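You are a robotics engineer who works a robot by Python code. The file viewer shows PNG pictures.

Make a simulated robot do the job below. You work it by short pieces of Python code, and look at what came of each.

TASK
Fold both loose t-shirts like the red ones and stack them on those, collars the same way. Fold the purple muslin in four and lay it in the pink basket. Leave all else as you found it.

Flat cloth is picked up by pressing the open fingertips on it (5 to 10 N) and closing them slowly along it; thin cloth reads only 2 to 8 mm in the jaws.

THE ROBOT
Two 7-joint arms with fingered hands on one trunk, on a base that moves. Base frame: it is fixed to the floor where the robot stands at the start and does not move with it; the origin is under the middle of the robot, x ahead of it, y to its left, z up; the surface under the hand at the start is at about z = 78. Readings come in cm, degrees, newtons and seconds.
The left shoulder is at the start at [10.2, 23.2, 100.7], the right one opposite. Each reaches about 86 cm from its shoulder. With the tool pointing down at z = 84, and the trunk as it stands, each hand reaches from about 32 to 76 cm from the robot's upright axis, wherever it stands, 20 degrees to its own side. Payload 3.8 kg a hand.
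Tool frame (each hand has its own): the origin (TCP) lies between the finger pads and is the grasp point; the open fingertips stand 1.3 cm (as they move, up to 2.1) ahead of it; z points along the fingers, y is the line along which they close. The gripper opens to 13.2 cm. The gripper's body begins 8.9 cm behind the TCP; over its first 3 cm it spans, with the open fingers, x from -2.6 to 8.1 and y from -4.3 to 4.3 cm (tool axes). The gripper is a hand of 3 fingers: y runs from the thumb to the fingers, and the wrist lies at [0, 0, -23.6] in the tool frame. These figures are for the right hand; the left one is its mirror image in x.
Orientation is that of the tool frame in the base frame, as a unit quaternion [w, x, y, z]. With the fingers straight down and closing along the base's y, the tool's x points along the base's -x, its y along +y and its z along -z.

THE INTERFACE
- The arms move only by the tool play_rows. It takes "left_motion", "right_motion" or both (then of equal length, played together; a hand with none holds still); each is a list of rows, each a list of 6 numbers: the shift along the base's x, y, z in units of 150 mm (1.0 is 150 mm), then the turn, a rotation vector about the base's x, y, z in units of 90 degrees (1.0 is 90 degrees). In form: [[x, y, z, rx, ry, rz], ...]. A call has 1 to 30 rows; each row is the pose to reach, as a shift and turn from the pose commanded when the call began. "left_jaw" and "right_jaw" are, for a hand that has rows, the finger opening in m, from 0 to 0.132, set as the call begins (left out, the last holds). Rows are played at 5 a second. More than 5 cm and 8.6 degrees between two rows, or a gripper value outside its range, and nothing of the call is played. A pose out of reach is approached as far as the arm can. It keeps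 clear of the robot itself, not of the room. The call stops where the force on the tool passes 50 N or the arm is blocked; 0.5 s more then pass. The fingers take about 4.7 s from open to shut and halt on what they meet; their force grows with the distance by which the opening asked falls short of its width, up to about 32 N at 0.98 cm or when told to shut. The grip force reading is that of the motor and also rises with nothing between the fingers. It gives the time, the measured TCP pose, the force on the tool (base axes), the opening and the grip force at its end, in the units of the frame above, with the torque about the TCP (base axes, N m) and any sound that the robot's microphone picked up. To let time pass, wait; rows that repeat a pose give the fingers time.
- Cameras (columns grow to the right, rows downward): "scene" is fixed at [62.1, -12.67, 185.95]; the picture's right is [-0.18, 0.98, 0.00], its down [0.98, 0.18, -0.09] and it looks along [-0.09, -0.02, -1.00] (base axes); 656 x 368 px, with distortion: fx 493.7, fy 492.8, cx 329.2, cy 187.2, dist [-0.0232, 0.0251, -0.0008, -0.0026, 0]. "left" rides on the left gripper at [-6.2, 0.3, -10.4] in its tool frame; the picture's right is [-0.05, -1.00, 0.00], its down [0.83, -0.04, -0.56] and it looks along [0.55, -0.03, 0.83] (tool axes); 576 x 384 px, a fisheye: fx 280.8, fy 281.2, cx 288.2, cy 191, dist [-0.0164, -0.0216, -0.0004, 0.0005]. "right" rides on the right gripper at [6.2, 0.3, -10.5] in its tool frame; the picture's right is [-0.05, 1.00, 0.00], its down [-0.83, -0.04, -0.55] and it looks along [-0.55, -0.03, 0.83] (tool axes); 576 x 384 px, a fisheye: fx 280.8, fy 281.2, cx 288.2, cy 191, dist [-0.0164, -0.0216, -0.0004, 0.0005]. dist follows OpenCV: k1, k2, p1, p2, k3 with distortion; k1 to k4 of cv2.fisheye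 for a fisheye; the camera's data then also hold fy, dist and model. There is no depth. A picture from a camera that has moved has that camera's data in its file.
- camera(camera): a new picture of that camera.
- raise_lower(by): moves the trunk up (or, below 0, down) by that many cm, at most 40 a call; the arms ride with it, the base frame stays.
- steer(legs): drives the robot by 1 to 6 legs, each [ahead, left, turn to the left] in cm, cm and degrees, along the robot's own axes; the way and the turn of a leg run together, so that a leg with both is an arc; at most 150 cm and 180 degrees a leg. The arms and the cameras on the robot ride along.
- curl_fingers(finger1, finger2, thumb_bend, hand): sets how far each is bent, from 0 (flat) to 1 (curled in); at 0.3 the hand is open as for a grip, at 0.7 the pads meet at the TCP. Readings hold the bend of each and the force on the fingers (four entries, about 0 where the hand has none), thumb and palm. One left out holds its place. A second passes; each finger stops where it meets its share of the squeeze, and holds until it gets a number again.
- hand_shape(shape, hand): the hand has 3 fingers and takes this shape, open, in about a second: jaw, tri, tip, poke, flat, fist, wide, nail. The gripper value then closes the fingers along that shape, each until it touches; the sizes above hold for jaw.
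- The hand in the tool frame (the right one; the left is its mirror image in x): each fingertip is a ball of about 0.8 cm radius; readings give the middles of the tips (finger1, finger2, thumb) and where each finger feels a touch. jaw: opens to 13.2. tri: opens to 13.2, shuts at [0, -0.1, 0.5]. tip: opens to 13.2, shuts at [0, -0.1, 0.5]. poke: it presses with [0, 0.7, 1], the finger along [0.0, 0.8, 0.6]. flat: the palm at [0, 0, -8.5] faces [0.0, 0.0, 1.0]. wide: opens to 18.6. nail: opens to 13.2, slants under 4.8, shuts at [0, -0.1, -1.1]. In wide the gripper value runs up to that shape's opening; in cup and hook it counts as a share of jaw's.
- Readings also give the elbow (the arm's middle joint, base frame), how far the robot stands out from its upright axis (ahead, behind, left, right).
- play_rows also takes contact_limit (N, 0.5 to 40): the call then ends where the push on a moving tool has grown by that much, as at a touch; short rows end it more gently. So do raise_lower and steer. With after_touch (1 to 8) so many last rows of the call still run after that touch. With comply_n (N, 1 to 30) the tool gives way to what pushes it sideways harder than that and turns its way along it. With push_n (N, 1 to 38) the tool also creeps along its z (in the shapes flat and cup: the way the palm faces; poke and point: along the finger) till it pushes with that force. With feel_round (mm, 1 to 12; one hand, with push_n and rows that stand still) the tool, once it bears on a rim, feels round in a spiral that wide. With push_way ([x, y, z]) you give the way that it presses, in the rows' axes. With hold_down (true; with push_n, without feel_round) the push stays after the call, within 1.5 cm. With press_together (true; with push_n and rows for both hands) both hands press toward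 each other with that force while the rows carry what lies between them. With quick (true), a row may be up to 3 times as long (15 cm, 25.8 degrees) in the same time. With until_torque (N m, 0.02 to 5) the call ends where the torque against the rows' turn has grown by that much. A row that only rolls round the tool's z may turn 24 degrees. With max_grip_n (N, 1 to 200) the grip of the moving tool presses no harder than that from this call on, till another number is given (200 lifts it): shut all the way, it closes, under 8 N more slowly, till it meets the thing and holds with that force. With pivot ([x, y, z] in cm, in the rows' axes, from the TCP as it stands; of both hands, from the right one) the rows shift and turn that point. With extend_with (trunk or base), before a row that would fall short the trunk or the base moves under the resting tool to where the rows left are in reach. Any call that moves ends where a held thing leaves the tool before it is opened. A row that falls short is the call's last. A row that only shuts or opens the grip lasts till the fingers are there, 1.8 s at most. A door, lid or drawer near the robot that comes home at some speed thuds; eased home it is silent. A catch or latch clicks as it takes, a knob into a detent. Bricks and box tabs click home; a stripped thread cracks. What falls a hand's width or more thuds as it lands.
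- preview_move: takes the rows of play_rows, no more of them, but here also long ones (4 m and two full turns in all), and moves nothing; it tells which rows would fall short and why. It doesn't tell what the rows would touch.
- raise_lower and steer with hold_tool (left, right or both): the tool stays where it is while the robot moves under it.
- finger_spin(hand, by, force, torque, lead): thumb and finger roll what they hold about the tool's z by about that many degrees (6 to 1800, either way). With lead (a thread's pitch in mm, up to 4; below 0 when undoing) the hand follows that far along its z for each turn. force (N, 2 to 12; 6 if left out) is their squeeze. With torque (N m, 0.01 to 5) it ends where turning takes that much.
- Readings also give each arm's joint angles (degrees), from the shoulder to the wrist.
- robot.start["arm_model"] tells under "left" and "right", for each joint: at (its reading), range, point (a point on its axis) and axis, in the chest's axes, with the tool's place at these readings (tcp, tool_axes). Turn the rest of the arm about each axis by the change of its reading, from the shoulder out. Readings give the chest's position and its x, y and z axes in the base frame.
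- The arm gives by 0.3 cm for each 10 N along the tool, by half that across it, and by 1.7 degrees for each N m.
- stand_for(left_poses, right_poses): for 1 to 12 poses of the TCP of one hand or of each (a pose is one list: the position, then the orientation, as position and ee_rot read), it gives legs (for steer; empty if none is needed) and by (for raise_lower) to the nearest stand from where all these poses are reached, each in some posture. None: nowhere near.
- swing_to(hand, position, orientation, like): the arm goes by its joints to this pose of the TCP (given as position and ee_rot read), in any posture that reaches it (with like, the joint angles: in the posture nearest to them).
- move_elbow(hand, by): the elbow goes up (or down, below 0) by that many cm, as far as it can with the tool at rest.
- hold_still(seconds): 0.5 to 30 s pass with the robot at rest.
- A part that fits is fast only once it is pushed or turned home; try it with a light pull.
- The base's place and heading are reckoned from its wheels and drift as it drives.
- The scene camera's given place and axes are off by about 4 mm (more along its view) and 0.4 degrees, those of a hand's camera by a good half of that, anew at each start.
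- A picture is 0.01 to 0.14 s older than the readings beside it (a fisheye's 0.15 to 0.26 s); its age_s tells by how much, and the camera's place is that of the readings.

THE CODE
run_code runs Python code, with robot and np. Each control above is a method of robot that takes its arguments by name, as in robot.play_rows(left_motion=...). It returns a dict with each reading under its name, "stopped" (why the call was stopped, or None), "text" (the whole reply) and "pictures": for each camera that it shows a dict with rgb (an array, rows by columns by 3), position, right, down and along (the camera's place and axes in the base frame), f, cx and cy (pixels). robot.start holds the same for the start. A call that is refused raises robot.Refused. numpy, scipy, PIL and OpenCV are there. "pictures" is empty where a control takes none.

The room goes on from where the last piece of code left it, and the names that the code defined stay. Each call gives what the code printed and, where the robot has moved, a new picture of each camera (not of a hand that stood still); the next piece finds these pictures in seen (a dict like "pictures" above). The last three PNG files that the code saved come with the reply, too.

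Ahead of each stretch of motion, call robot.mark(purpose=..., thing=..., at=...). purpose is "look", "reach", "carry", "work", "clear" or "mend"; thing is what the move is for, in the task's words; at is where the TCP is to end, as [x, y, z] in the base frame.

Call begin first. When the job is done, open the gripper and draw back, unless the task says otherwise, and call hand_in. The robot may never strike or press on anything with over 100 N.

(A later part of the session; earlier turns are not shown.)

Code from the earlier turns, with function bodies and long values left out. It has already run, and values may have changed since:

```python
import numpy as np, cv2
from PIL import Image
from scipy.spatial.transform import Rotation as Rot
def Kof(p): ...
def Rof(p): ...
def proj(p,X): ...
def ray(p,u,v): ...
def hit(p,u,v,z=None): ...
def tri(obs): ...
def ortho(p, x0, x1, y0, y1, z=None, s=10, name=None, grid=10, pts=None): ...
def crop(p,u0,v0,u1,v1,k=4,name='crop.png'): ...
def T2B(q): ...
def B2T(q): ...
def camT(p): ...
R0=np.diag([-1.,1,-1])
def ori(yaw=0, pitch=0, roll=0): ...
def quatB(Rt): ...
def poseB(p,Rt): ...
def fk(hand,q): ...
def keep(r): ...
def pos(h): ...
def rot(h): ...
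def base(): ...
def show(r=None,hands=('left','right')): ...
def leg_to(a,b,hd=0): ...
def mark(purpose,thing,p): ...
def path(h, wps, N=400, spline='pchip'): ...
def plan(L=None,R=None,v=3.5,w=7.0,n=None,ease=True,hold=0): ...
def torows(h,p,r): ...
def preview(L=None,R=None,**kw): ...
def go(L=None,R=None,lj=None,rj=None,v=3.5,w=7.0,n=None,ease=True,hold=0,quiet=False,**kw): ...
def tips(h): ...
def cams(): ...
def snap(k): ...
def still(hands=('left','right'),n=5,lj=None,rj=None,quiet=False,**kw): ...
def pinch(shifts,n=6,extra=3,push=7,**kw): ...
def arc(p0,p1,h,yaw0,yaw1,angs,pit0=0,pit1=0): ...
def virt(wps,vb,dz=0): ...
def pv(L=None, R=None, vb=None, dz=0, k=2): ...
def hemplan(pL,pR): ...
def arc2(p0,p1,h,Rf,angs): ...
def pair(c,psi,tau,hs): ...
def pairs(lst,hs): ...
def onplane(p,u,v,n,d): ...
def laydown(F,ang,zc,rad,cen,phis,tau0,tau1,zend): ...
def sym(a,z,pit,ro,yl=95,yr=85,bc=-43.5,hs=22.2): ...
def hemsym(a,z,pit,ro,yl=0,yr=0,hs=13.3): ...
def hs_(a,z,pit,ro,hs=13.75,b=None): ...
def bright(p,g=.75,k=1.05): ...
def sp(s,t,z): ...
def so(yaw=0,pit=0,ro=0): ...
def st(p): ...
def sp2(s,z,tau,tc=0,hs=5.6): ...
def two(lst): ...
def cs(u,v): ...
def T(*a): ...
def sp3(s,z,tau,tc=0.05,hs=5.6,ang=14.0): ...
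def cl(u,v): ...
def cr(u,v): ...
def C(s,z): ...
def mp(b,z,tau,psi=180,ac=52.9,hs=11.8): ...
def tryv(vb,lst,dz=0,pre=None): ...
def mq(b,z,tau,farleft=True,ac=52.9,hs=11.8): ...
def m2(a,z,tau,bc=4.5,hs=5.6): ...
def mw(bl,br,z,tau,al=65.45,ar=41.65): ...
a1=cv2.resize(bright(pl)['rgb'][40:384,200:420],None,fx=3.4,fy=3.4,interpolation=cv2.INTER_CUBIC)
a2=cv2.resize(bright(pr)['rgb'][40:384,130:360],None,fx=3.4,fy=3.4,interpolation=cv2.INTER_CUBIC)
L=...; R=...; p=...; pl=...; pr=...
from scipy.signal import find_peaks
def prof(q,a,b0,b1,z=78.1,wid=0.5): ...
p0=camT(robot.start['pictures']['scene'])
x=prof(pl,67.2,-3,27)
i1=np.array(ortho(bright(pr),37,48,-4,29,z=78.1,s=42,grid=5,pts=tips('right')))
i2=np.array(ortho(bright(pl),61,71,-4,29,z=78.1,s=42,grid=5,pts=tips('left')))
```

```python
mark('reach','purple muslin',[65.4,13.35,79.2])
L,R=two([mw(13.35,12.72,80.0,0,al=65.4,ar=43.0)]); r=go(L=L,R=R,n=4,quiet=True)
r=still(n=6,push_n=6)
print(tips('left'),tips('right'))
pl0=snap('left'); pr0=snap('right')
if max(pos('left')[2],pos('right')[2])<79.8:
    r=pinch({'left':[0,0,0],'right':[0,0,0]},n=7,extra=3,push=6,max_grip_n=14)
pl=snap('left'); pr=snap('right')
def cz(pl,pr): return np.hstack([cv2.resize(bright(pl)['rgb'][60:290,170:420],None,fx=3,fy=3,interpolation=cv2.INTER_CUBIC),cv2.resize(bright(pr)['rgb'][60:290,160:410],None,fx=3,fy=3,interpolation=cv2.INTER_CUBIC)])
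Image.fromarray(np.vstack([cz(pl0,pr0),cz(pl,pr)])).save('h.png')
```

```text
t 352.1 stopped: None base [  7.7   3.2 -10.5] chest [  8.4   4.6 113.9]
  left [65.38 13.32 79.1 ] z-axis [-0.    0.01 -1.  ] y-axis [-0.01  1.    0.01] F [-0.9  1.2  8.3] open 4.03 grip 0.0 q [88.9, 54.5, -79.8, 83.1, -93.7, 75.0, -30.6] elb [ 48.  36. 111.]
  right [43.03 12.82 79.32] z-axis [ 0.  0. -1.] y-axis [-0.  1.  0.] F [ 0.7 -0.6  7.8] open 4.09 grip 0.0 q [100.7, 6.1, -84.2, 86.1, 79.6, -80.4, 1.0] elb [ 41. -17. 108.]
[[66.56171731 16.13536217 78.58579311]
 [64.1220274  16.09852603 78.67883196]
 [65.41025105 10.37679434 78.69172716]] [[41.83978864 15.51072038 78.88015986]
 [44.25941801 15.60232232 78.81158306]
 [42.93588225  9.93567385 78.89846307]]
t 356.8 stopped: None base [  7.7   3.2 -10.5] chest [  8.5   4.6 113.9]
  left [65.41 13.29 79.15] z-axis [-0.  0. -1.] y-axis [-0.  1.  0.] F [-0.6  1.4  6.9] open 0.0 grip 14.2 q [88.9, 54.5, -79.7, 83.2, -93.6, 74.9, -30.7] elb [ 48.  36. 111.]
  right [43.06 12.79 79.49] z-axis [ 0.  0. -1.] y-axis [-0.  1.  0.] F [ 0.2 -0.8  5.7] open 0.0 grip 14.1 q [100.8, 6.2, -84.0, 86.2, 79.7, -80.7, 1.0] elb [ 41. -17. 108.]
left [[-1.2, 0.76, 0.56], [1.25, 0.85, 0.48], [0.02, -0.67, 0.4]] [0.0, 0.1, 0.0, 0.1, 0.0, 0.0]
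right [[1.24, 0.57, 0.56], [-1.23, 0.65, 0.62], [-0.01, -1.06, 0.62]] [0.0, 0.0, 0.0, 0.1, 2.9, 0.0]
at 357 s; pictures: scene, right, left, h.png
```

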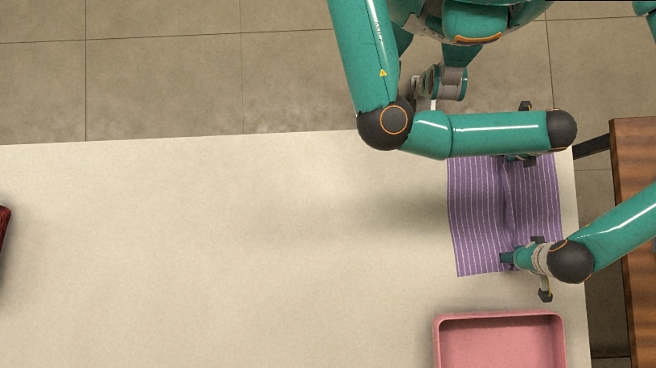

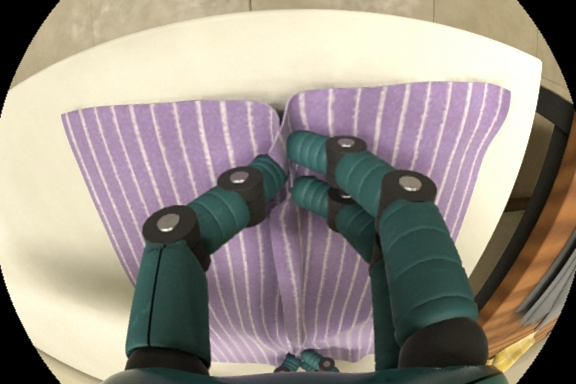

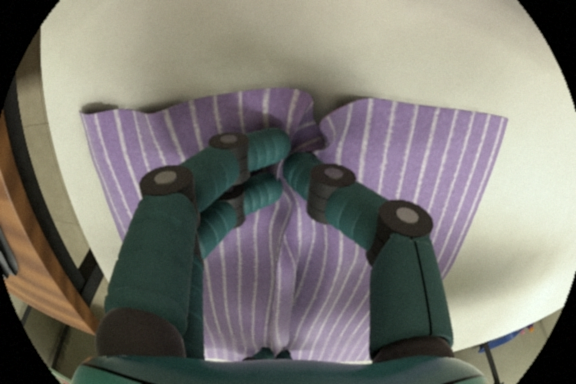

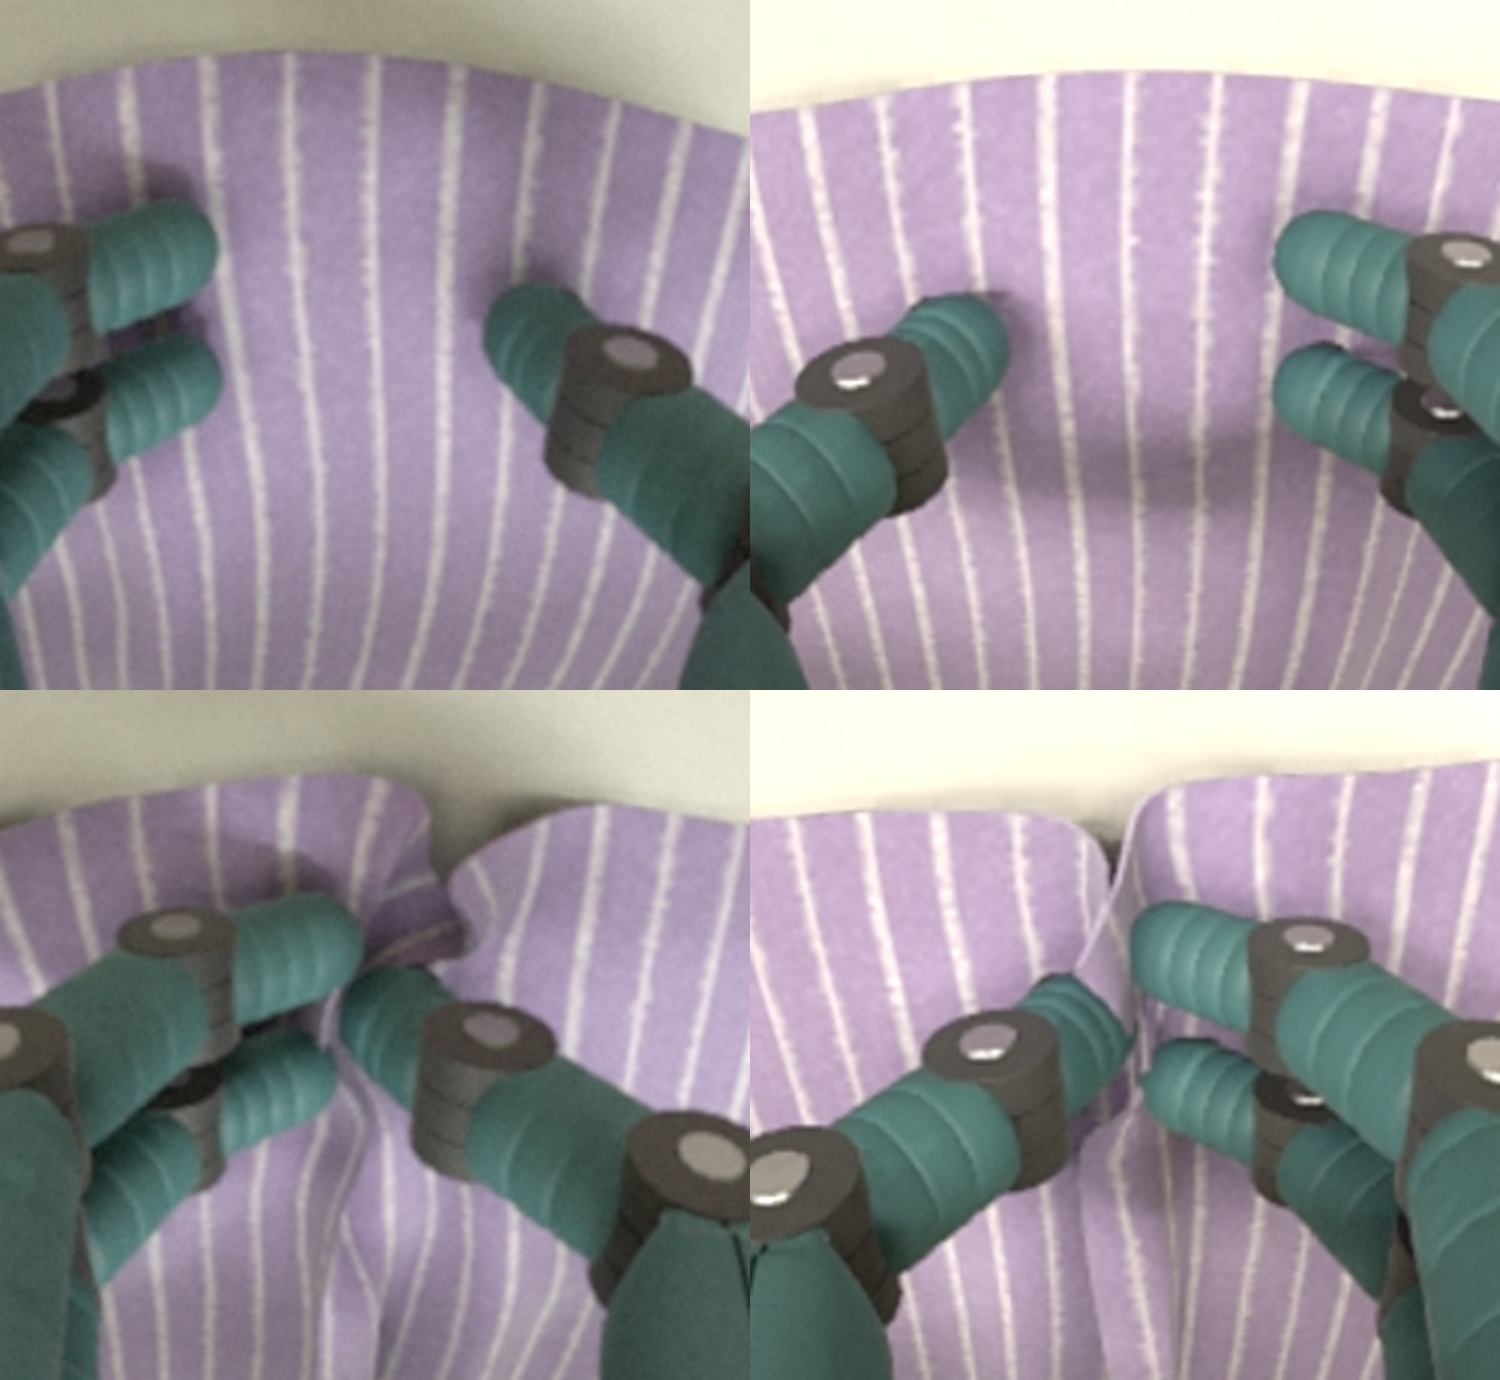

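```python
mark('work','purple muslin',[65.4,0.5,80.6])
L,R=two([mw(13.3,12.9,83,0,al=65.45,ar=43.0),mw(14.0,13.8,89,0,al=65.45,ar=43.0),mw(16.0,16.0,94.3,3,al=65.45,ar=43.0)])
x=pv(L,R)
if 'fall short' not in x['text']:
    r=go(L=L,R=R,v=1.8)
    pl=snap('left'); pr=snap('right'); p=snap('scene')
    Image.fromarray(np.hstack([cv2.resize(bright(pl)['rgb'][0:384,170:420],None,fx=3,fy=3,interpolation=cv2.INTER_CUBIC),cv2.resize(bright(pr)['rgb'][0:384,160:410],None,fx=3,fy=3,interpolation=cv2.INTER_CUBIC)])).save('h.png')
    x=bright(p)['rgb'][110:300,430:620]; Image.fromarray(cv2.resize(x,None,fx=5,fy=5,interpolation=cv2.INTER_CUBIC)).save('c.png')
```

```text
None | every row is in reach
t 359.8 stopped: None base [  7.7   3.2 -10.5] chest [  8.6   4.7 113.8]
  left [65.4  16.05 93.99] z-axis [ 0.    0.05 -1.  ] y-axis [0.   1.   0.05] F [-1.6  0.4 -0.7] open 0.0 grip 14.2 q [100.5, 63.6, -74.1, 89.3, -85.5, 90.8, -31.7] elb [ 47.  39. 118.]
  right [43.   15.99 94.06] z-axis [ 0.    0.05 -1.  ] y-axis [0.   1.   0.05] F [ 1.5 -0.1 -0.1] open 0.0 grip 13.9 q [113.7, 7.1, -70.4, 86.5, 91.0, -90.1, 2.8] elb [ 41. -15. 116.]
at 361 s; pictures: scene, right, left, h.png, c.png
```

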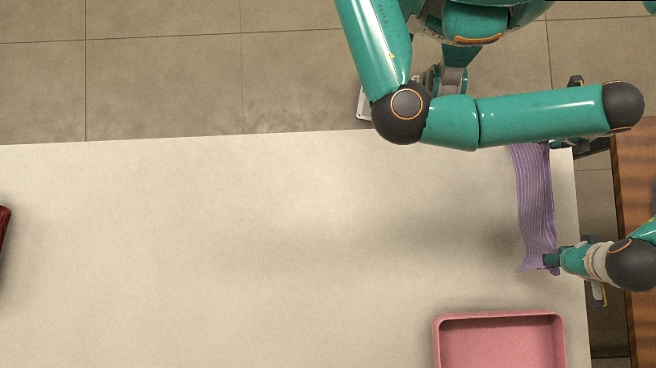

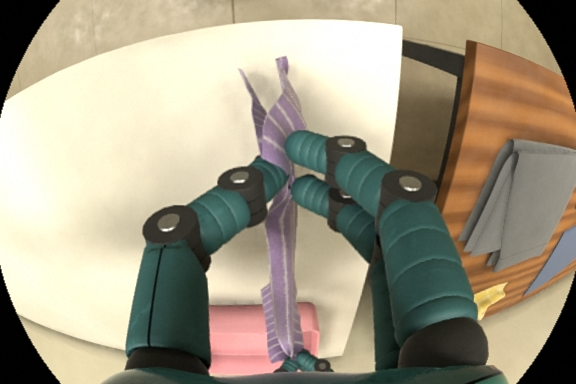

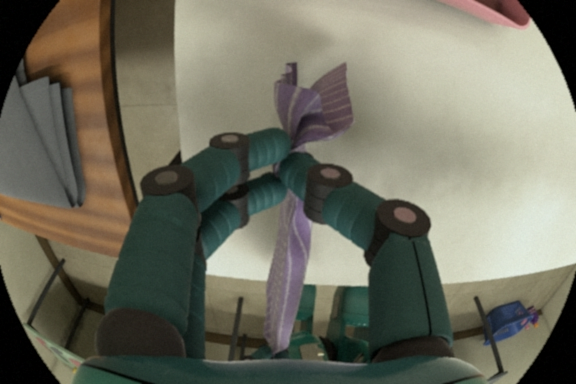

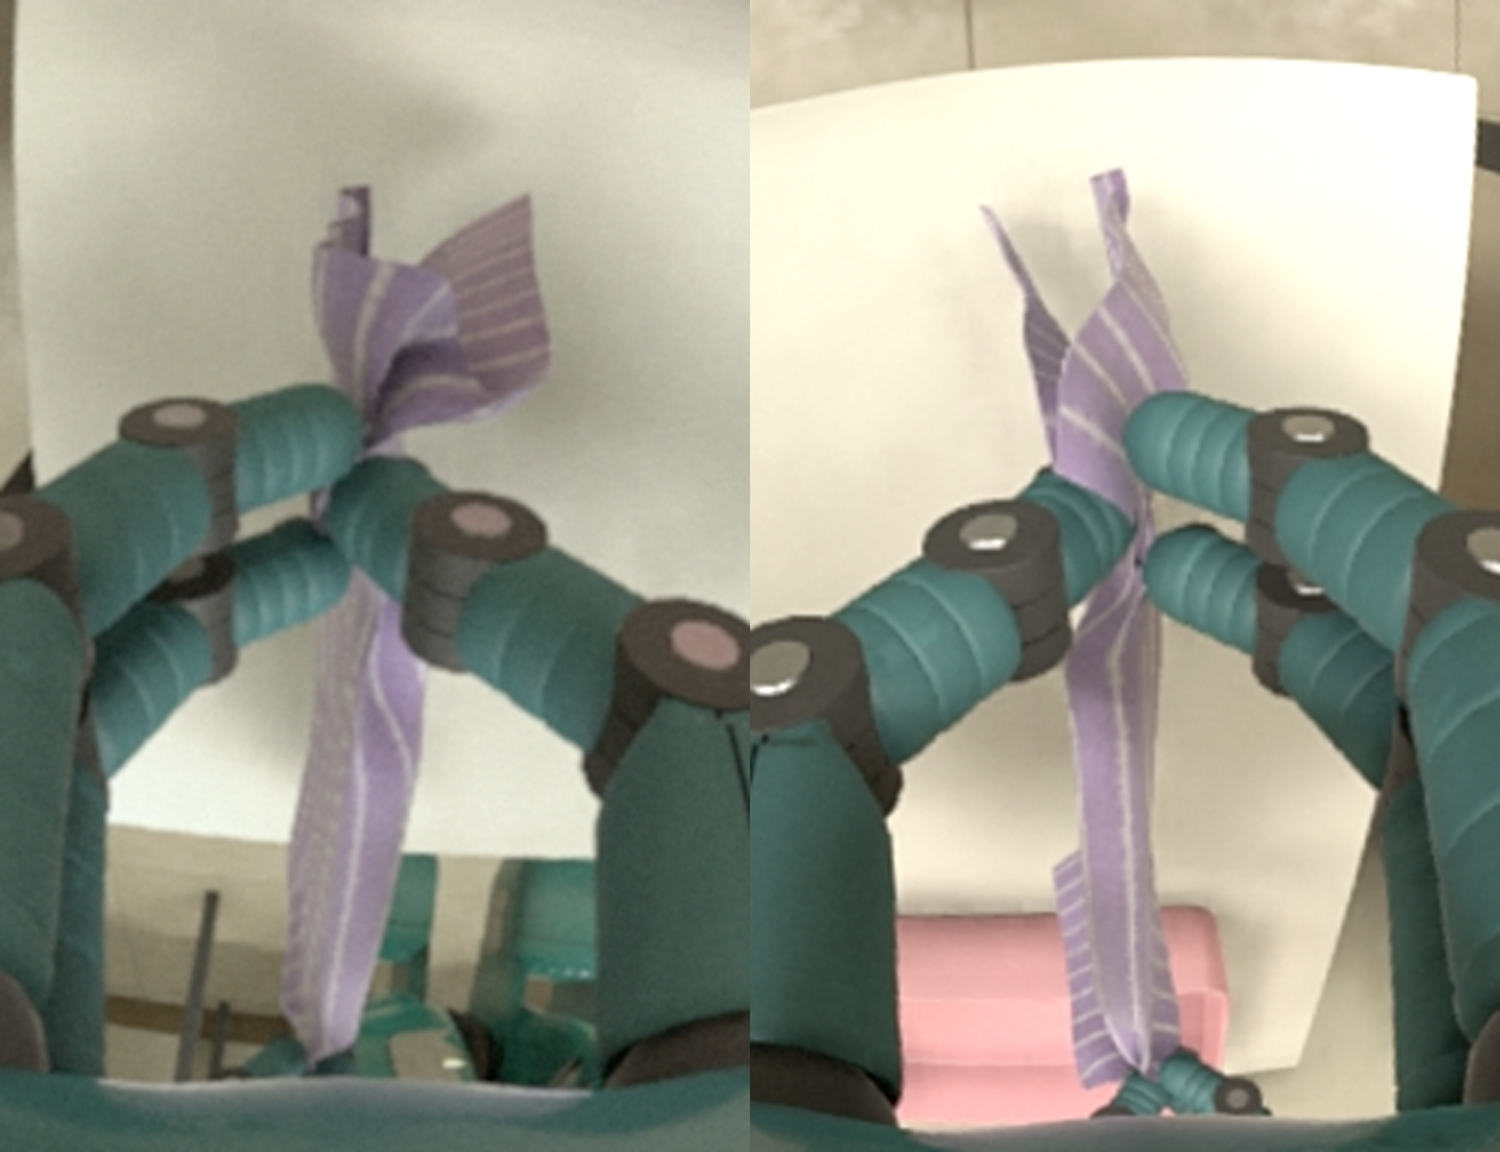

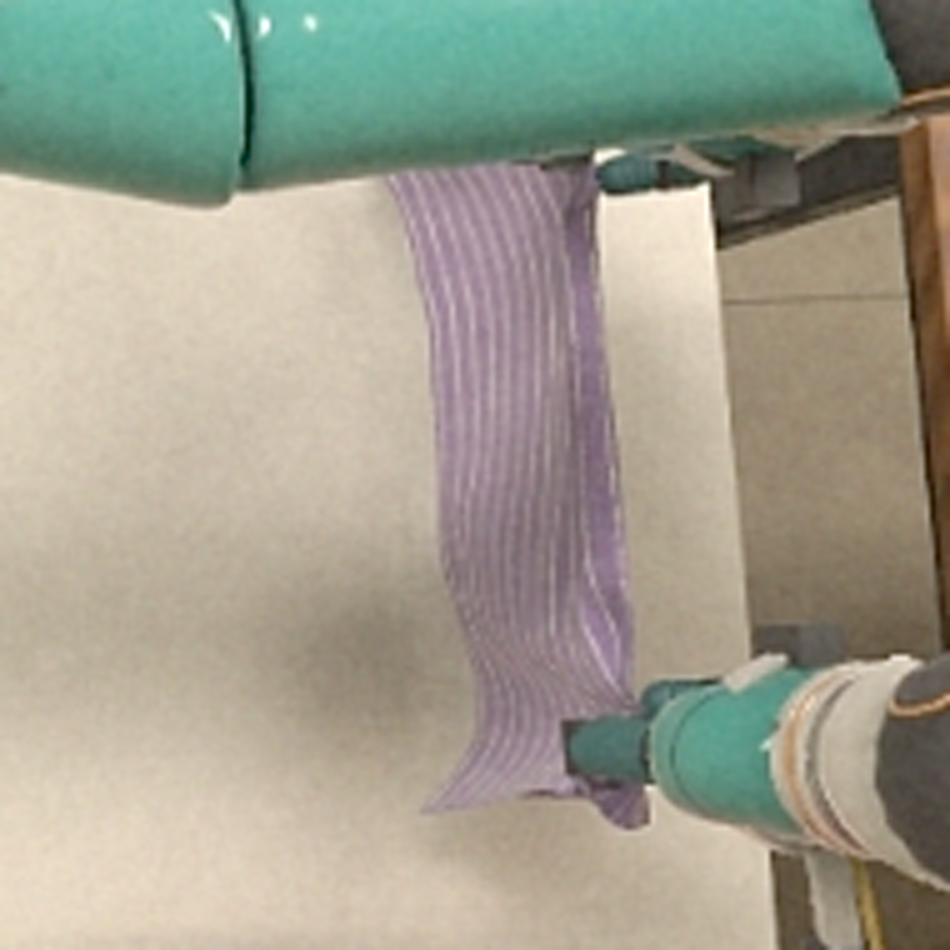

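```python
def mx(b,z,tau): return mw(b,b,z,tau,al=65.4,ar=43.05)
L,R=two([mx(13.8,92.4,6),mx(10,91.0,10),mx(6,88.6,14),mx(2.2,85.4,18),mx(-1.0,82.4,21),mx(-3.4,80.4,22)])
x=pv(L,R)
if 'fall short' not in x['text']:
    r=go(L=L,R=R,v=1.7)
    pl=snap('left'); pr=snap('right'); p=snap('scene')
    ims=[ortho(bright(q),32,74,-12,24,z=78.2,s=14,grid=5,pts=list(tips('left'))+list(tips('right'))) for q in (p,pl,pr)]
    Image.fromarray(np.hstack([np.array(i) for i in ims])).save('o.png')
```

```text
None | every row is in reach
t 365.2 stopped: None base [  7.7   3.2 -10.5] chest [  8.6   4.7 113.8]
  left [65.32 -3.39 80.34] z-axis [-0.    0.38 -0.93] y-axis [-0.    0.93  0.38] F [-0.2  0.5 -0.5] open 0.0 grip 13.6 q [102.4, 7.2, -87.1, 29.8, -96.7, 94.2, -34.7] elb [ 46.   9. 109.]
  right [43.03 -3.44 80.31] z-axis [-0.    0.38 -0.93] y-axis [-0.    0.93  0.38] F [-0.3  0.7  0.2] open 0.0 grip 13.5 q [80.3, 47.2, -73.3, 118.1, 76.2, -64.8, -14.4] elb [ 34. -41. 105.]
at 365 s; pictures: scene, right, left, o.png
```

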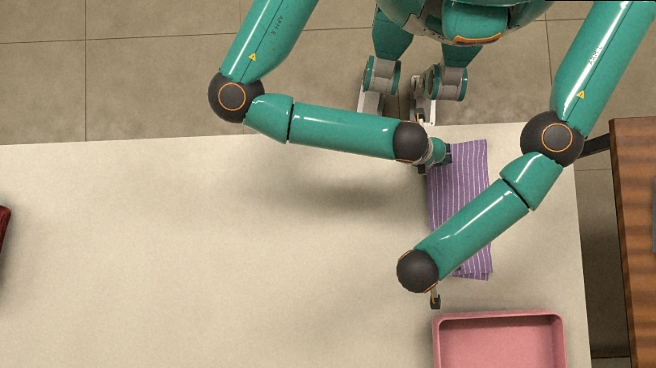

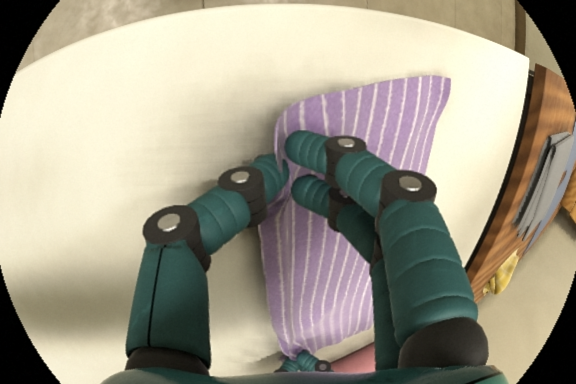

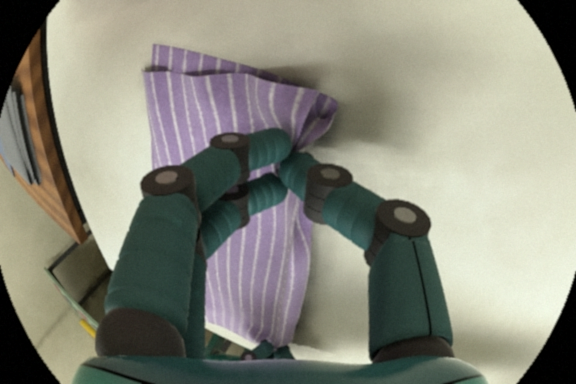

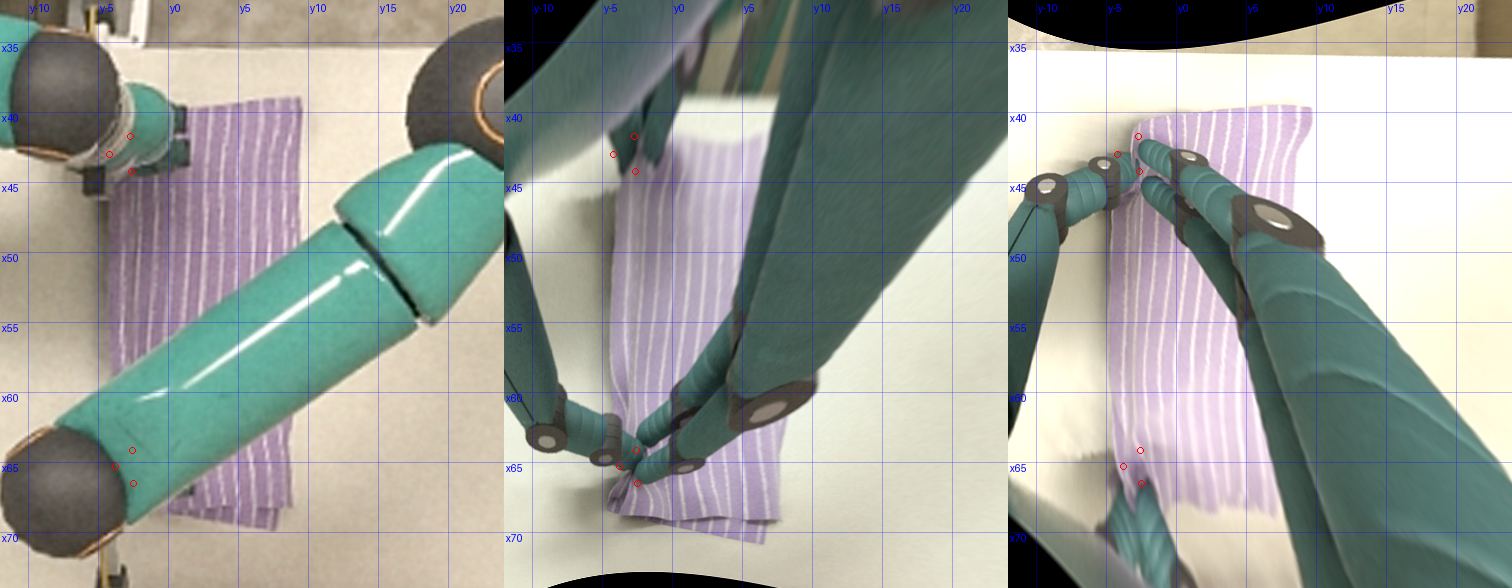

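```python
mark('clear','purple muslin',[65.4,-6.3,83])
L,R=two([mx(-4.2,80.4,14)]); r=go(L=L,R=R,lj=2.4,rj=2.4,n=4,hold=1,quiet=True)
L,R=two([mx(-6.2,80.3,6),mx(-7.0,82.0,3),mx(-5.5,86,0)]); r=go(L=L,R=R,v=1.6)
pl=snap('left'); pr=snap('right'); p=snap('scene')
ims=[ortho(bright(q),32,74,-14,22,z=78.2,s=14,grid=5) for q in (p,pl,pr)]
Image.fromarray(np.hstack([np.array(i) for i in ims])).save('o.png')
def spl(c,psi,tau,hs,sg):
    Rz=Rot.from_euler('z',psi,degrees=True).as_matrix(); Rx=Rot.from_euler('x',tau,degrees=True).as_matrix()
    c=np.array(c,float); d=Rz@np.array([hs,0,0])
    Ry=lambda a:Rot.from_euler('y',a,degrees=True).as_matrix()
    return (c+d,Rz@Rx@Ry(sg)@R0),(c-d,Rz@Rx@Ry(-sg)@R0)
x=spl([54,2,80],90,0,4.5,3); print(x[0][0],x[0][1][:,2],x[1][0],x[1][1][:,2])
for hs,sg in [(4.5,3),(4.5,2),(4.2,3.5),(4.0,4)]:
    L,R=two([spl([54.2,-2,88],35,0,10,0),spl([54.2,1,87],70,0,7,2),spl([54.2,2,84],90,0,hs,sg),spl([54.2,2,79.2],90,0,hs,sg),spl([54.2,2,100],90,-10,hs,sg)]); pv(L,R)
```

```text
t 368.4 stopped: None base [  7.7   3.2 -10.5] chest [  8.6   4.7 113.9]
  left [65.36 -5.52 85.97] z-axis [ 0.01 -0.   -1.  ] y-axis [ 0.  1. -0.] F [ 0.3 -0.1 -0.5] open 2.38 grip 0.1 q [101.9, 28.2, -76.9, 61.3, -91.5, 84.4, -25.0] elb [ 50.  20. 113.]
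  right [43.05 -5.52 85.98] z-axis [ 0.  0. -1.] y-axis [0. 1. 0.] F [-0.2 -0.1 -0.3] open 2.55 grip 0.1 q [96.3, 39.8, -75.9, 117.1, 82.9, -86.9, -2.7] elb [ 39. -35. 111.]
[54.   6.5 80. ] [-1.16209167e-17 -5.23359562e-02 -9.98629535e-01] [54.  -2.5 80. ] [ 1.16209167e-17  5.23359562e-02 -9.98629535e-01]
None | every row is in reach
None | every row is in reach
None | every row is in reach
None | every row is in reach
at 368 s; pictures: scene, right, left, o.png
```

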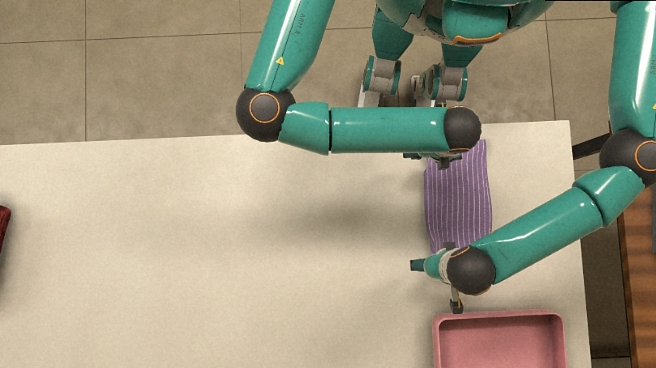

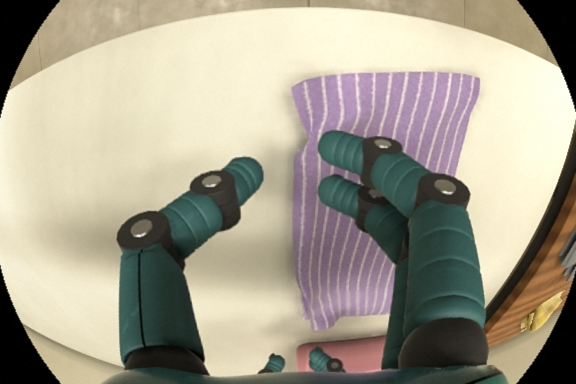

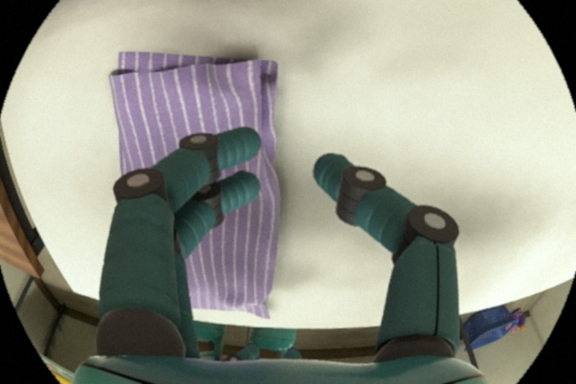

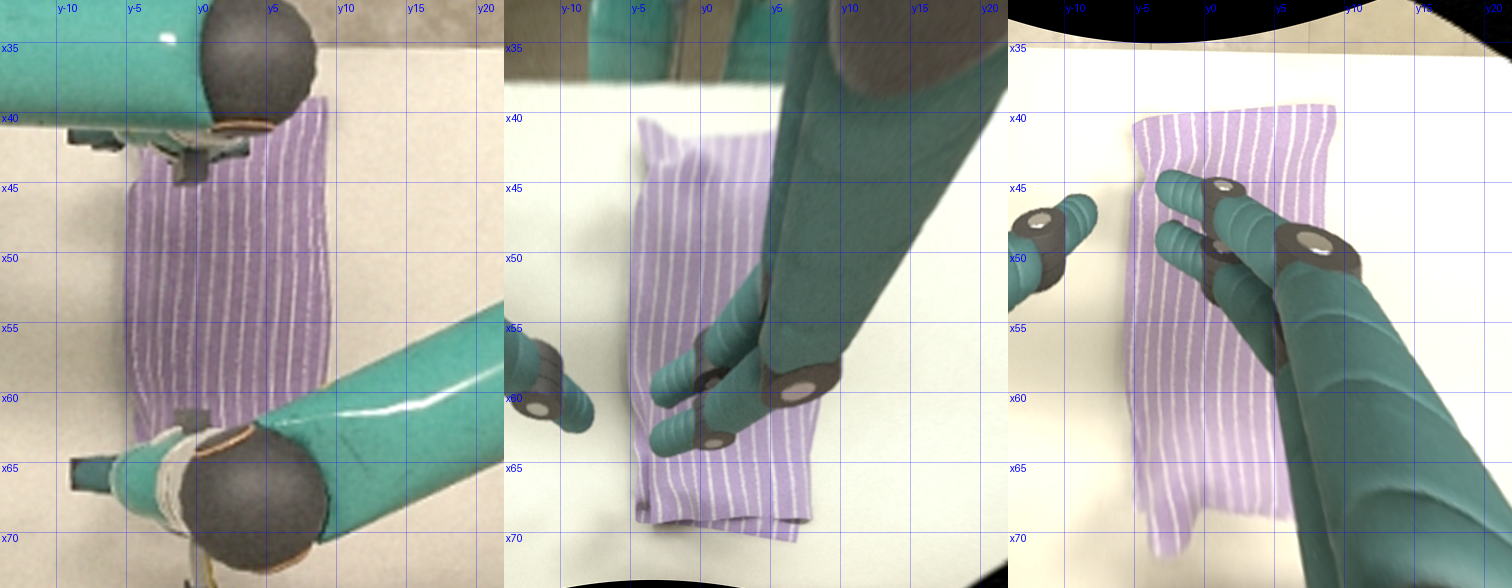

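```python
mark('reach','purple muslin',[54.4,6.5,79.3])
L,R=two([spl([54.2,-2,88],35,0,10,0),spl([54.3,1,87],70,0,7,1.5),spl([54.4,2.0,83.5],90,0,4.4,2.5)])
r=go(L=L,R=R,lj=4.4,rj=4.4,v=3.5,w=7.5)
pl=snap('left'); pr=snap('right'); p=snap('scene')
ims=[ortho(bright(q),35,74,-10,15,z=78.2,s=20,grid=5,pts=list(tips('left'))+list(tips('right'))) for q in (p,pl,pr)]
Image.fromarray(np.hstack([np.array(i) for i in ims])).save('o.png')
print(tips('left'),tips('right'),pl['position'],pr['position'])
```

```text
t 371.9 stopped: None base [  7.7   3.2 -10.5] chest [  8.6   4.7 113.8]
  left [54.44  6.39 83.48] z-axis [-0.   -0.04 -1.  ] y-axis [-1. -0.  0.] F [ 0.   0.2 -0.3] open 4.34 grip 0.2 q [91.3, 55.5, -76.8, 108.6, -96.2, 78.6, 84.0] elb [ 48.  36. 112.]
  right [54.46 -2.37 83.47] z-axis [ 0.    0.04 -1.  ] y-axis [-1. -0. -0.] F [-0.3 -0.  -0.2] open 4.48 grip 0.1 q [98.8, 29.8, -78.3, 87.5, 84.7, -81.0, -112.1] elb [ 41. -30. 111.]
[[51.47426396  7.60935487 82.9376264 ]
 [51.42155699  5.17669909 82.93482637]
 [57.48816116  6.33995836 83.01992488]] [[51.45705083 -3.5447072  82.8959494 ]
 [51.46339462 -1.18679346 82.99546085]
 [57.51455235 -2.34265608 83.09531942]] [54.08630803 13.08637014 93.62      ] [54.13092305 -8.96406545 93.66      ]
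at 372 s; pictures: scene, right, left, o.png
```

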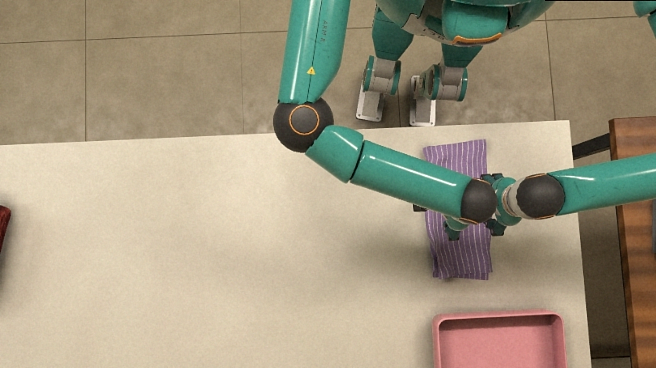

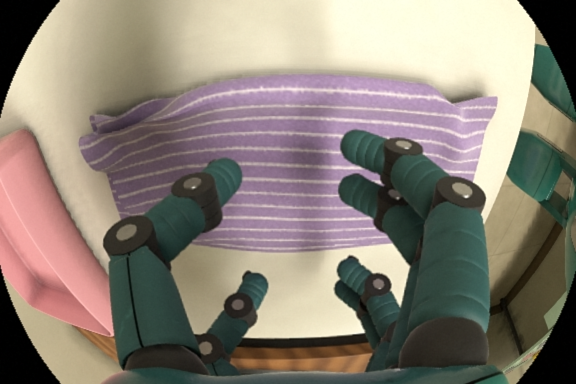

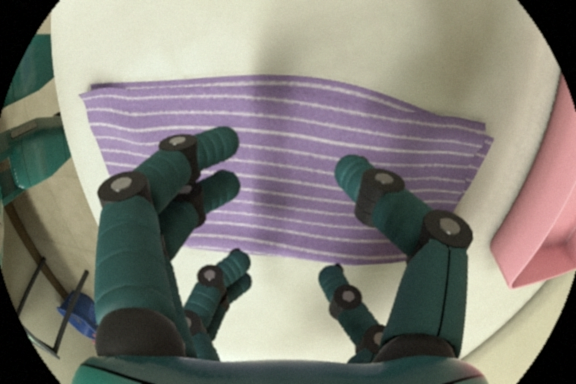

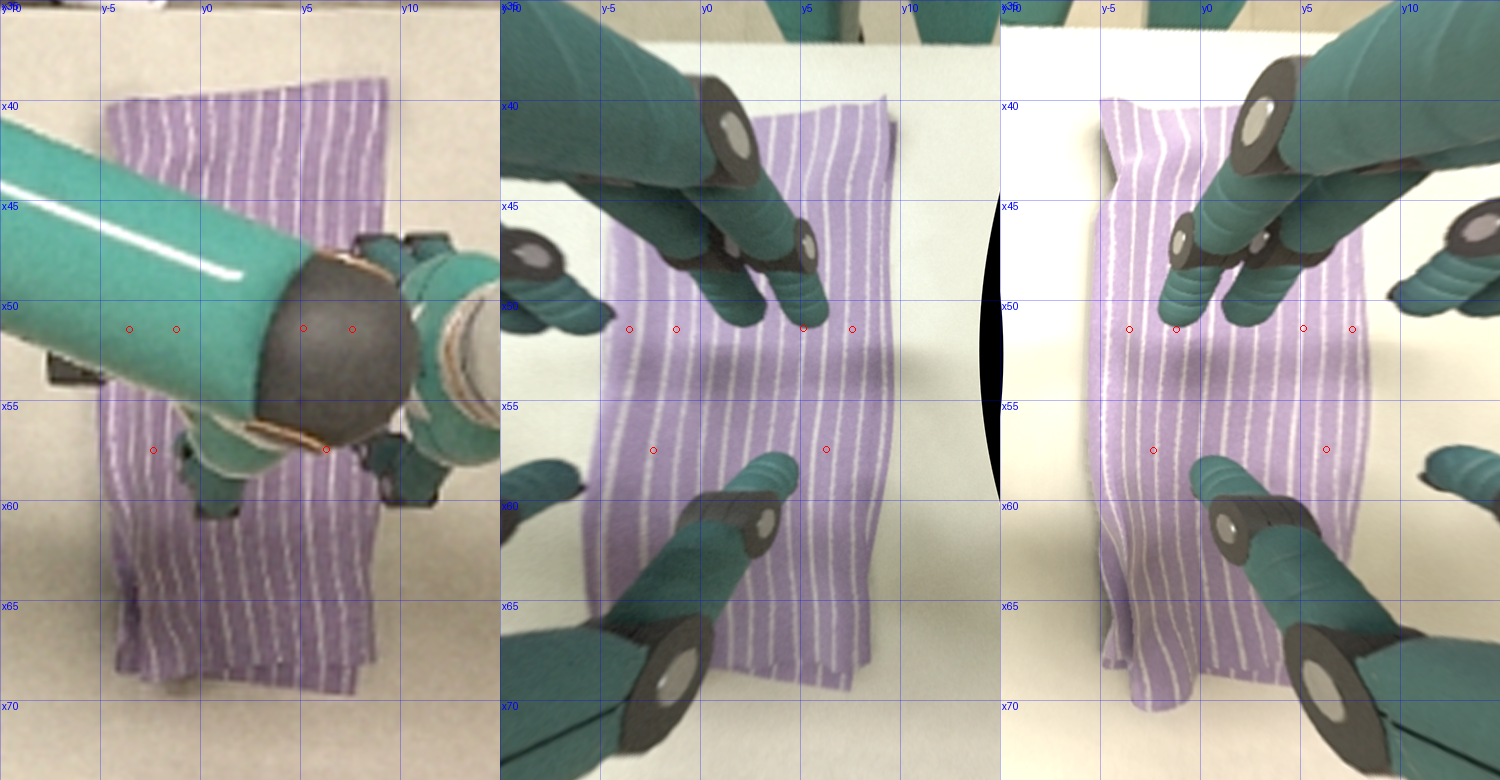

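```python
L,R=two([spl([54.5,2.05,80.1],90,0,4.4,2.5)]); r=go(L=L,R=R,n=4,quiet=True)
r=still(n=6,push_n=7,push_way=[0,0,-1])
print(tips('left'),tips('right'))
pl0=snap('left'); pr0=snap('right')
if max(pos('left')[2],pos('right')[2])<79.9:
    r=pinch({'left':[0,0,0],'right':[0,0,0]},n=7,extra=3,push=7,max_grip_n=16,push_way=[0,0,-1])
pl=snap('left'); pr=snap('right')
def cz(pl,pr): return np.hstack([cv2.resize(bright(pl)['rgb'][50:300,170:420],None,fx=3,fy=3,interpolation=cv2.INTER_CUBIC),cv2.resize(bright(pr)['rgb'][50:300,160:410],None,fx=3,fy=3,interpolation=cv2.INTER_CUBIC)])
Image.fromarray(cz(pl,pr)).save('h.png')
```

```text
t 374.7 stopped: None base [  7.7   3.2 -10.5] chest [  8.5   4.6 113.8]
  left [54.42  6.41 79.19] z-axis [-0.01 -0.04 -1.  ] y-axis [-1.   -0.    0.01] F [-0.7 -0.3  7.6] open 4.41 grip 0.1 q [87.3, 53.2, -78.8, 105.7, -100.5, 75.3, 83.0] elb [ 48.  36. 110.]
  right [54.38 -2.28 79.34] z-axis [-0.01  0.04 -1.  ] y-axis [-1.    0.    0.01] F [-0.6 -0.9  8.3] open 4.48 grip 0.1 q [95.2, 27.5, -80.0, 83.9, 82.2, -78.3, -113.8] elb [ 40. -29. 108.]
[[51.48631648  7.54988285 78.6882417 ]
 [51.43026545  5.14294485 78.81317279]
 [57.46817319  6.34930627 78.71286196]] [[51.36420199 -3.44736747 78.81082224]
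 [51.3778784  -1.08935856 78.90729462]
 [57.42693701 -2.26033837 78.92130282]]
t 379.6 stopped: None base [  7.7   3.2 -10.5] chest [  8.5   4.7 113.8]
  left [54.55  6.37 79.08] z-axis [ 0.   -0.05 -1.  ] y-axis [-1.  0. -0.] F [-0.7 -0.5  8.5] open 0.42 grip 15.4 q [87.2, 53.2, -78.8, 105.9, -101.2, 75.1, 83.3] elb [ 48.  36. 110.]
  right [54.53 -2.25 79.41] z-axis [-0.    0.05 -1.  ] y-axis [-1. -0.  0.] F [0.5 0.9 6.5] open 0.0 grip 16.2 q [95.2, 27.6, -79.9, 84.1, 81.8, -78.1, -113.7] elb [ 40. -29. 108.]
left [[-1.23, 0.87, 0.41], [1.18, 0.48, 0.45], [-0.01, -0.93, 0.29]] [0.1, 0.0, 0.0, 0.0, 0.2, 0.0]
right [[1.19, 0.57, 0.58], [-1.21, 0.68, 0.58], [-0.05, -1.14, 0.49]] [0.0, 0.1, 0.1, 0.0, 0.1, 0.0]
at 380 s; pictures: scene, right, left, h.png
```

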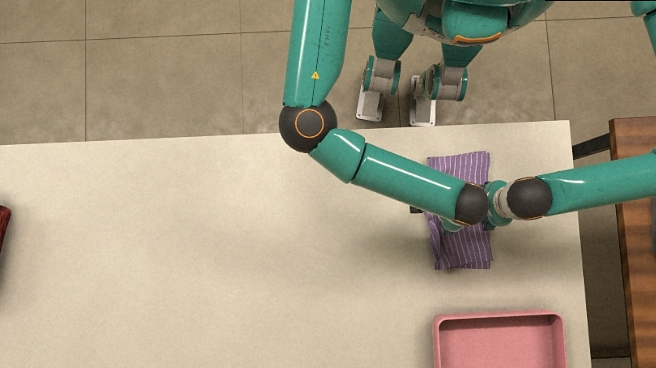

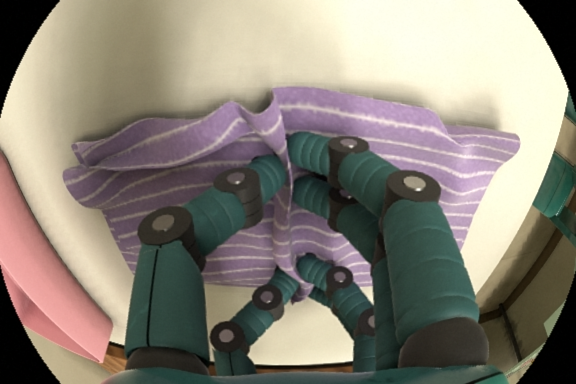

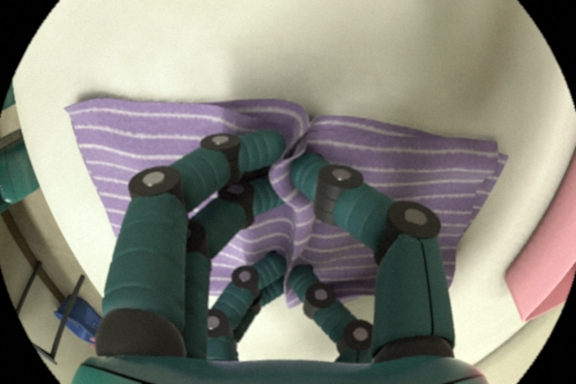

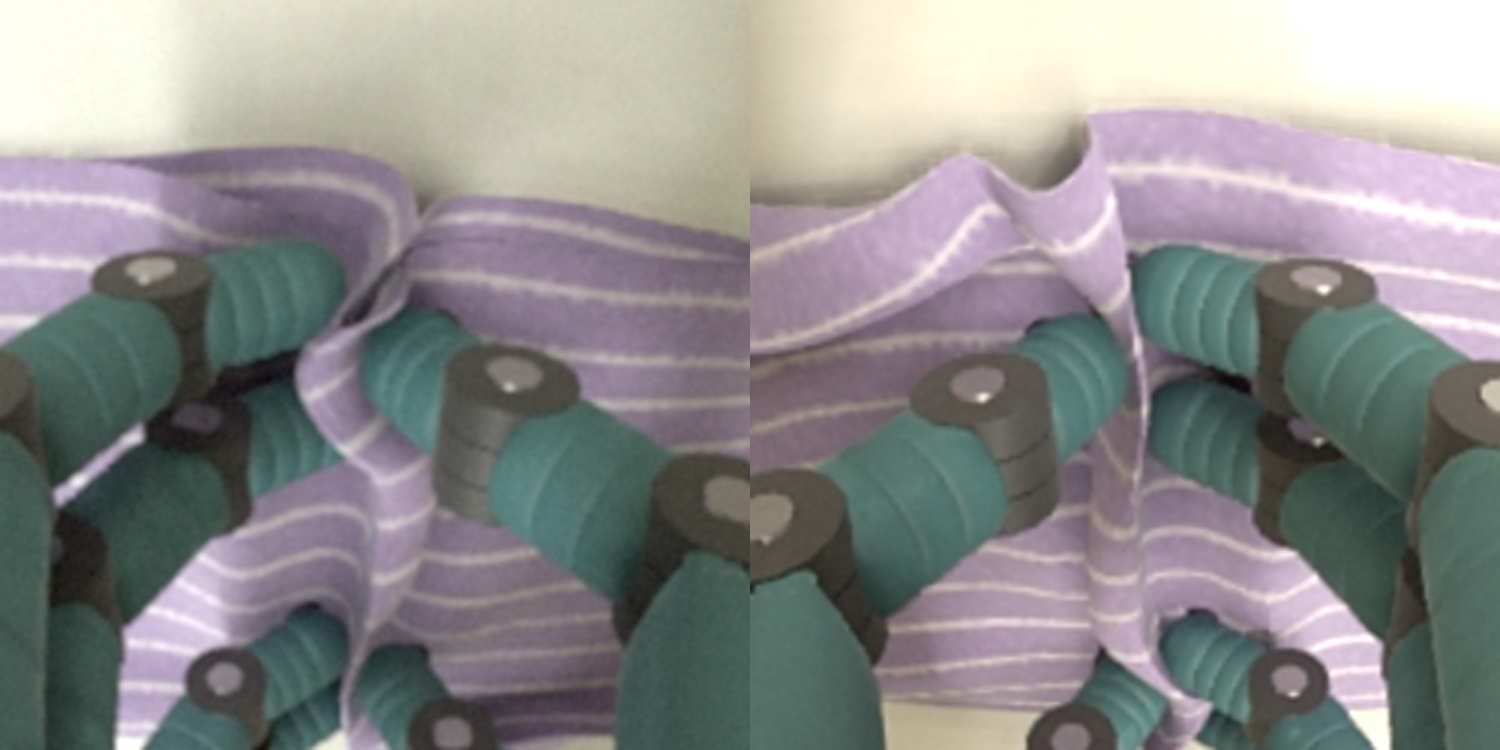

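```python
def ray_tool(q,u,v,h):
    a=np.array(q['position']); b=np.array(hit(q,u,v,a[2]-10)); Rm=rot(h); P=pos(h)
    return Rm.T@(a-P),Rm.T@(b-a)
for nm,(o,t) in {'DIP':((347,145),(245,275)),'PIP':((414,184),(218,322)),'tDIP':((236,177),(320,294)),'tPIP':((164,222),(356,334))}.items():
    a1,d1=ray_tool(pr,*o,'right'); a2,d2=ray_tool(pl,*t,'right')
    for w in ((2.0,2.2) if nm[0]!='t' else (0.8,1.0)):
        print(nm,w,np.round(a1+d1*(w-a1[0])/d1[0],1),np.round(a2+d2*(-w-a2[0])/d2[0],1))
mark('work','purple muslin',[60,8,101])
L,R=two([spl([54.5,2.05,83],90,0,4.35,2.5),spl([54.5,2.05,90],90,-2,4.35,2.5),spl([55.5,2.05,95.5],90,-6,4.35,2.5)])
r=go(L=L,R=R,v=1.8)
pl=snap('left'); pr=snap('right'); p=snap('scene')
Image.fromarray(np.hstack([cv2.resize(bright(pl)['rgb'][0:340,170:420],None,fx=3,fy=3,interpolation=cv2.INTER_CUBIC),cv2.resize(bright(pr)['rgb'][0:340,160:410],None,fx=3,fy=3,interpolation=cv2.INTER_CUBIC)])).save('h.png')
```

```text
DIP 2.0 [ 2.   2.2 -1.4] [-2.   2.2  0. ]
DIP 2.2 [ 2.2  2.1 -1.8] [-2.2  2.1 -0.1]
PIP 2.0 [ 2.   3.7 -4.1] [-2.   3.3 -3.1]
PIP 2.2 [ 2.2  3.6 -4.4] [-2.2  3.3 -3.2]
tDIP 0.8 [ 0.8 -2.  -1.2] [-0.8 -2.3 -0.4]
tDIP 1.0 [ 1.  -1.9 -1.6] [-1.  -2.3 -0.5]
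tPIP 0.8 [ 0.8 -4.1 -3.9] [-0.8 -4.2 -3.2]
tPIP 1.0 [ 1.  -3.9 -4.1] [-1.  -4.2 -3.3]
t 382.3 stopped: None base [  7.7   3.2 -10.5] chest [  8.6   4.7 113.9]
  left [55.38  6.43 95.18] z-axis [ 0.1  -0.05 -0.99] y-axis [-1.   0.  -0.1] F [ 0.1 -3.7 -0.6] open 0.38 grip 15.8 q [101.6, 60.3, -70.4, 113.0, -89.0, 87.1, 85.7] elb [ 48.  37. 118.]
  right [55.43 -2.33 95.19] z-axis [ 0.1   0.05 -0.99] y-axis [-0.99  0.   -0.1 ] F [-0.5  3.9  0.3] open 0.0 grip 16.1 q [107.7, 34.4, -71.2, 92.8, 88.8, -88.1, -109.0] elb [ 41. -31. 117.]
at 384 s; pictures: scene, right, left, h.png
```

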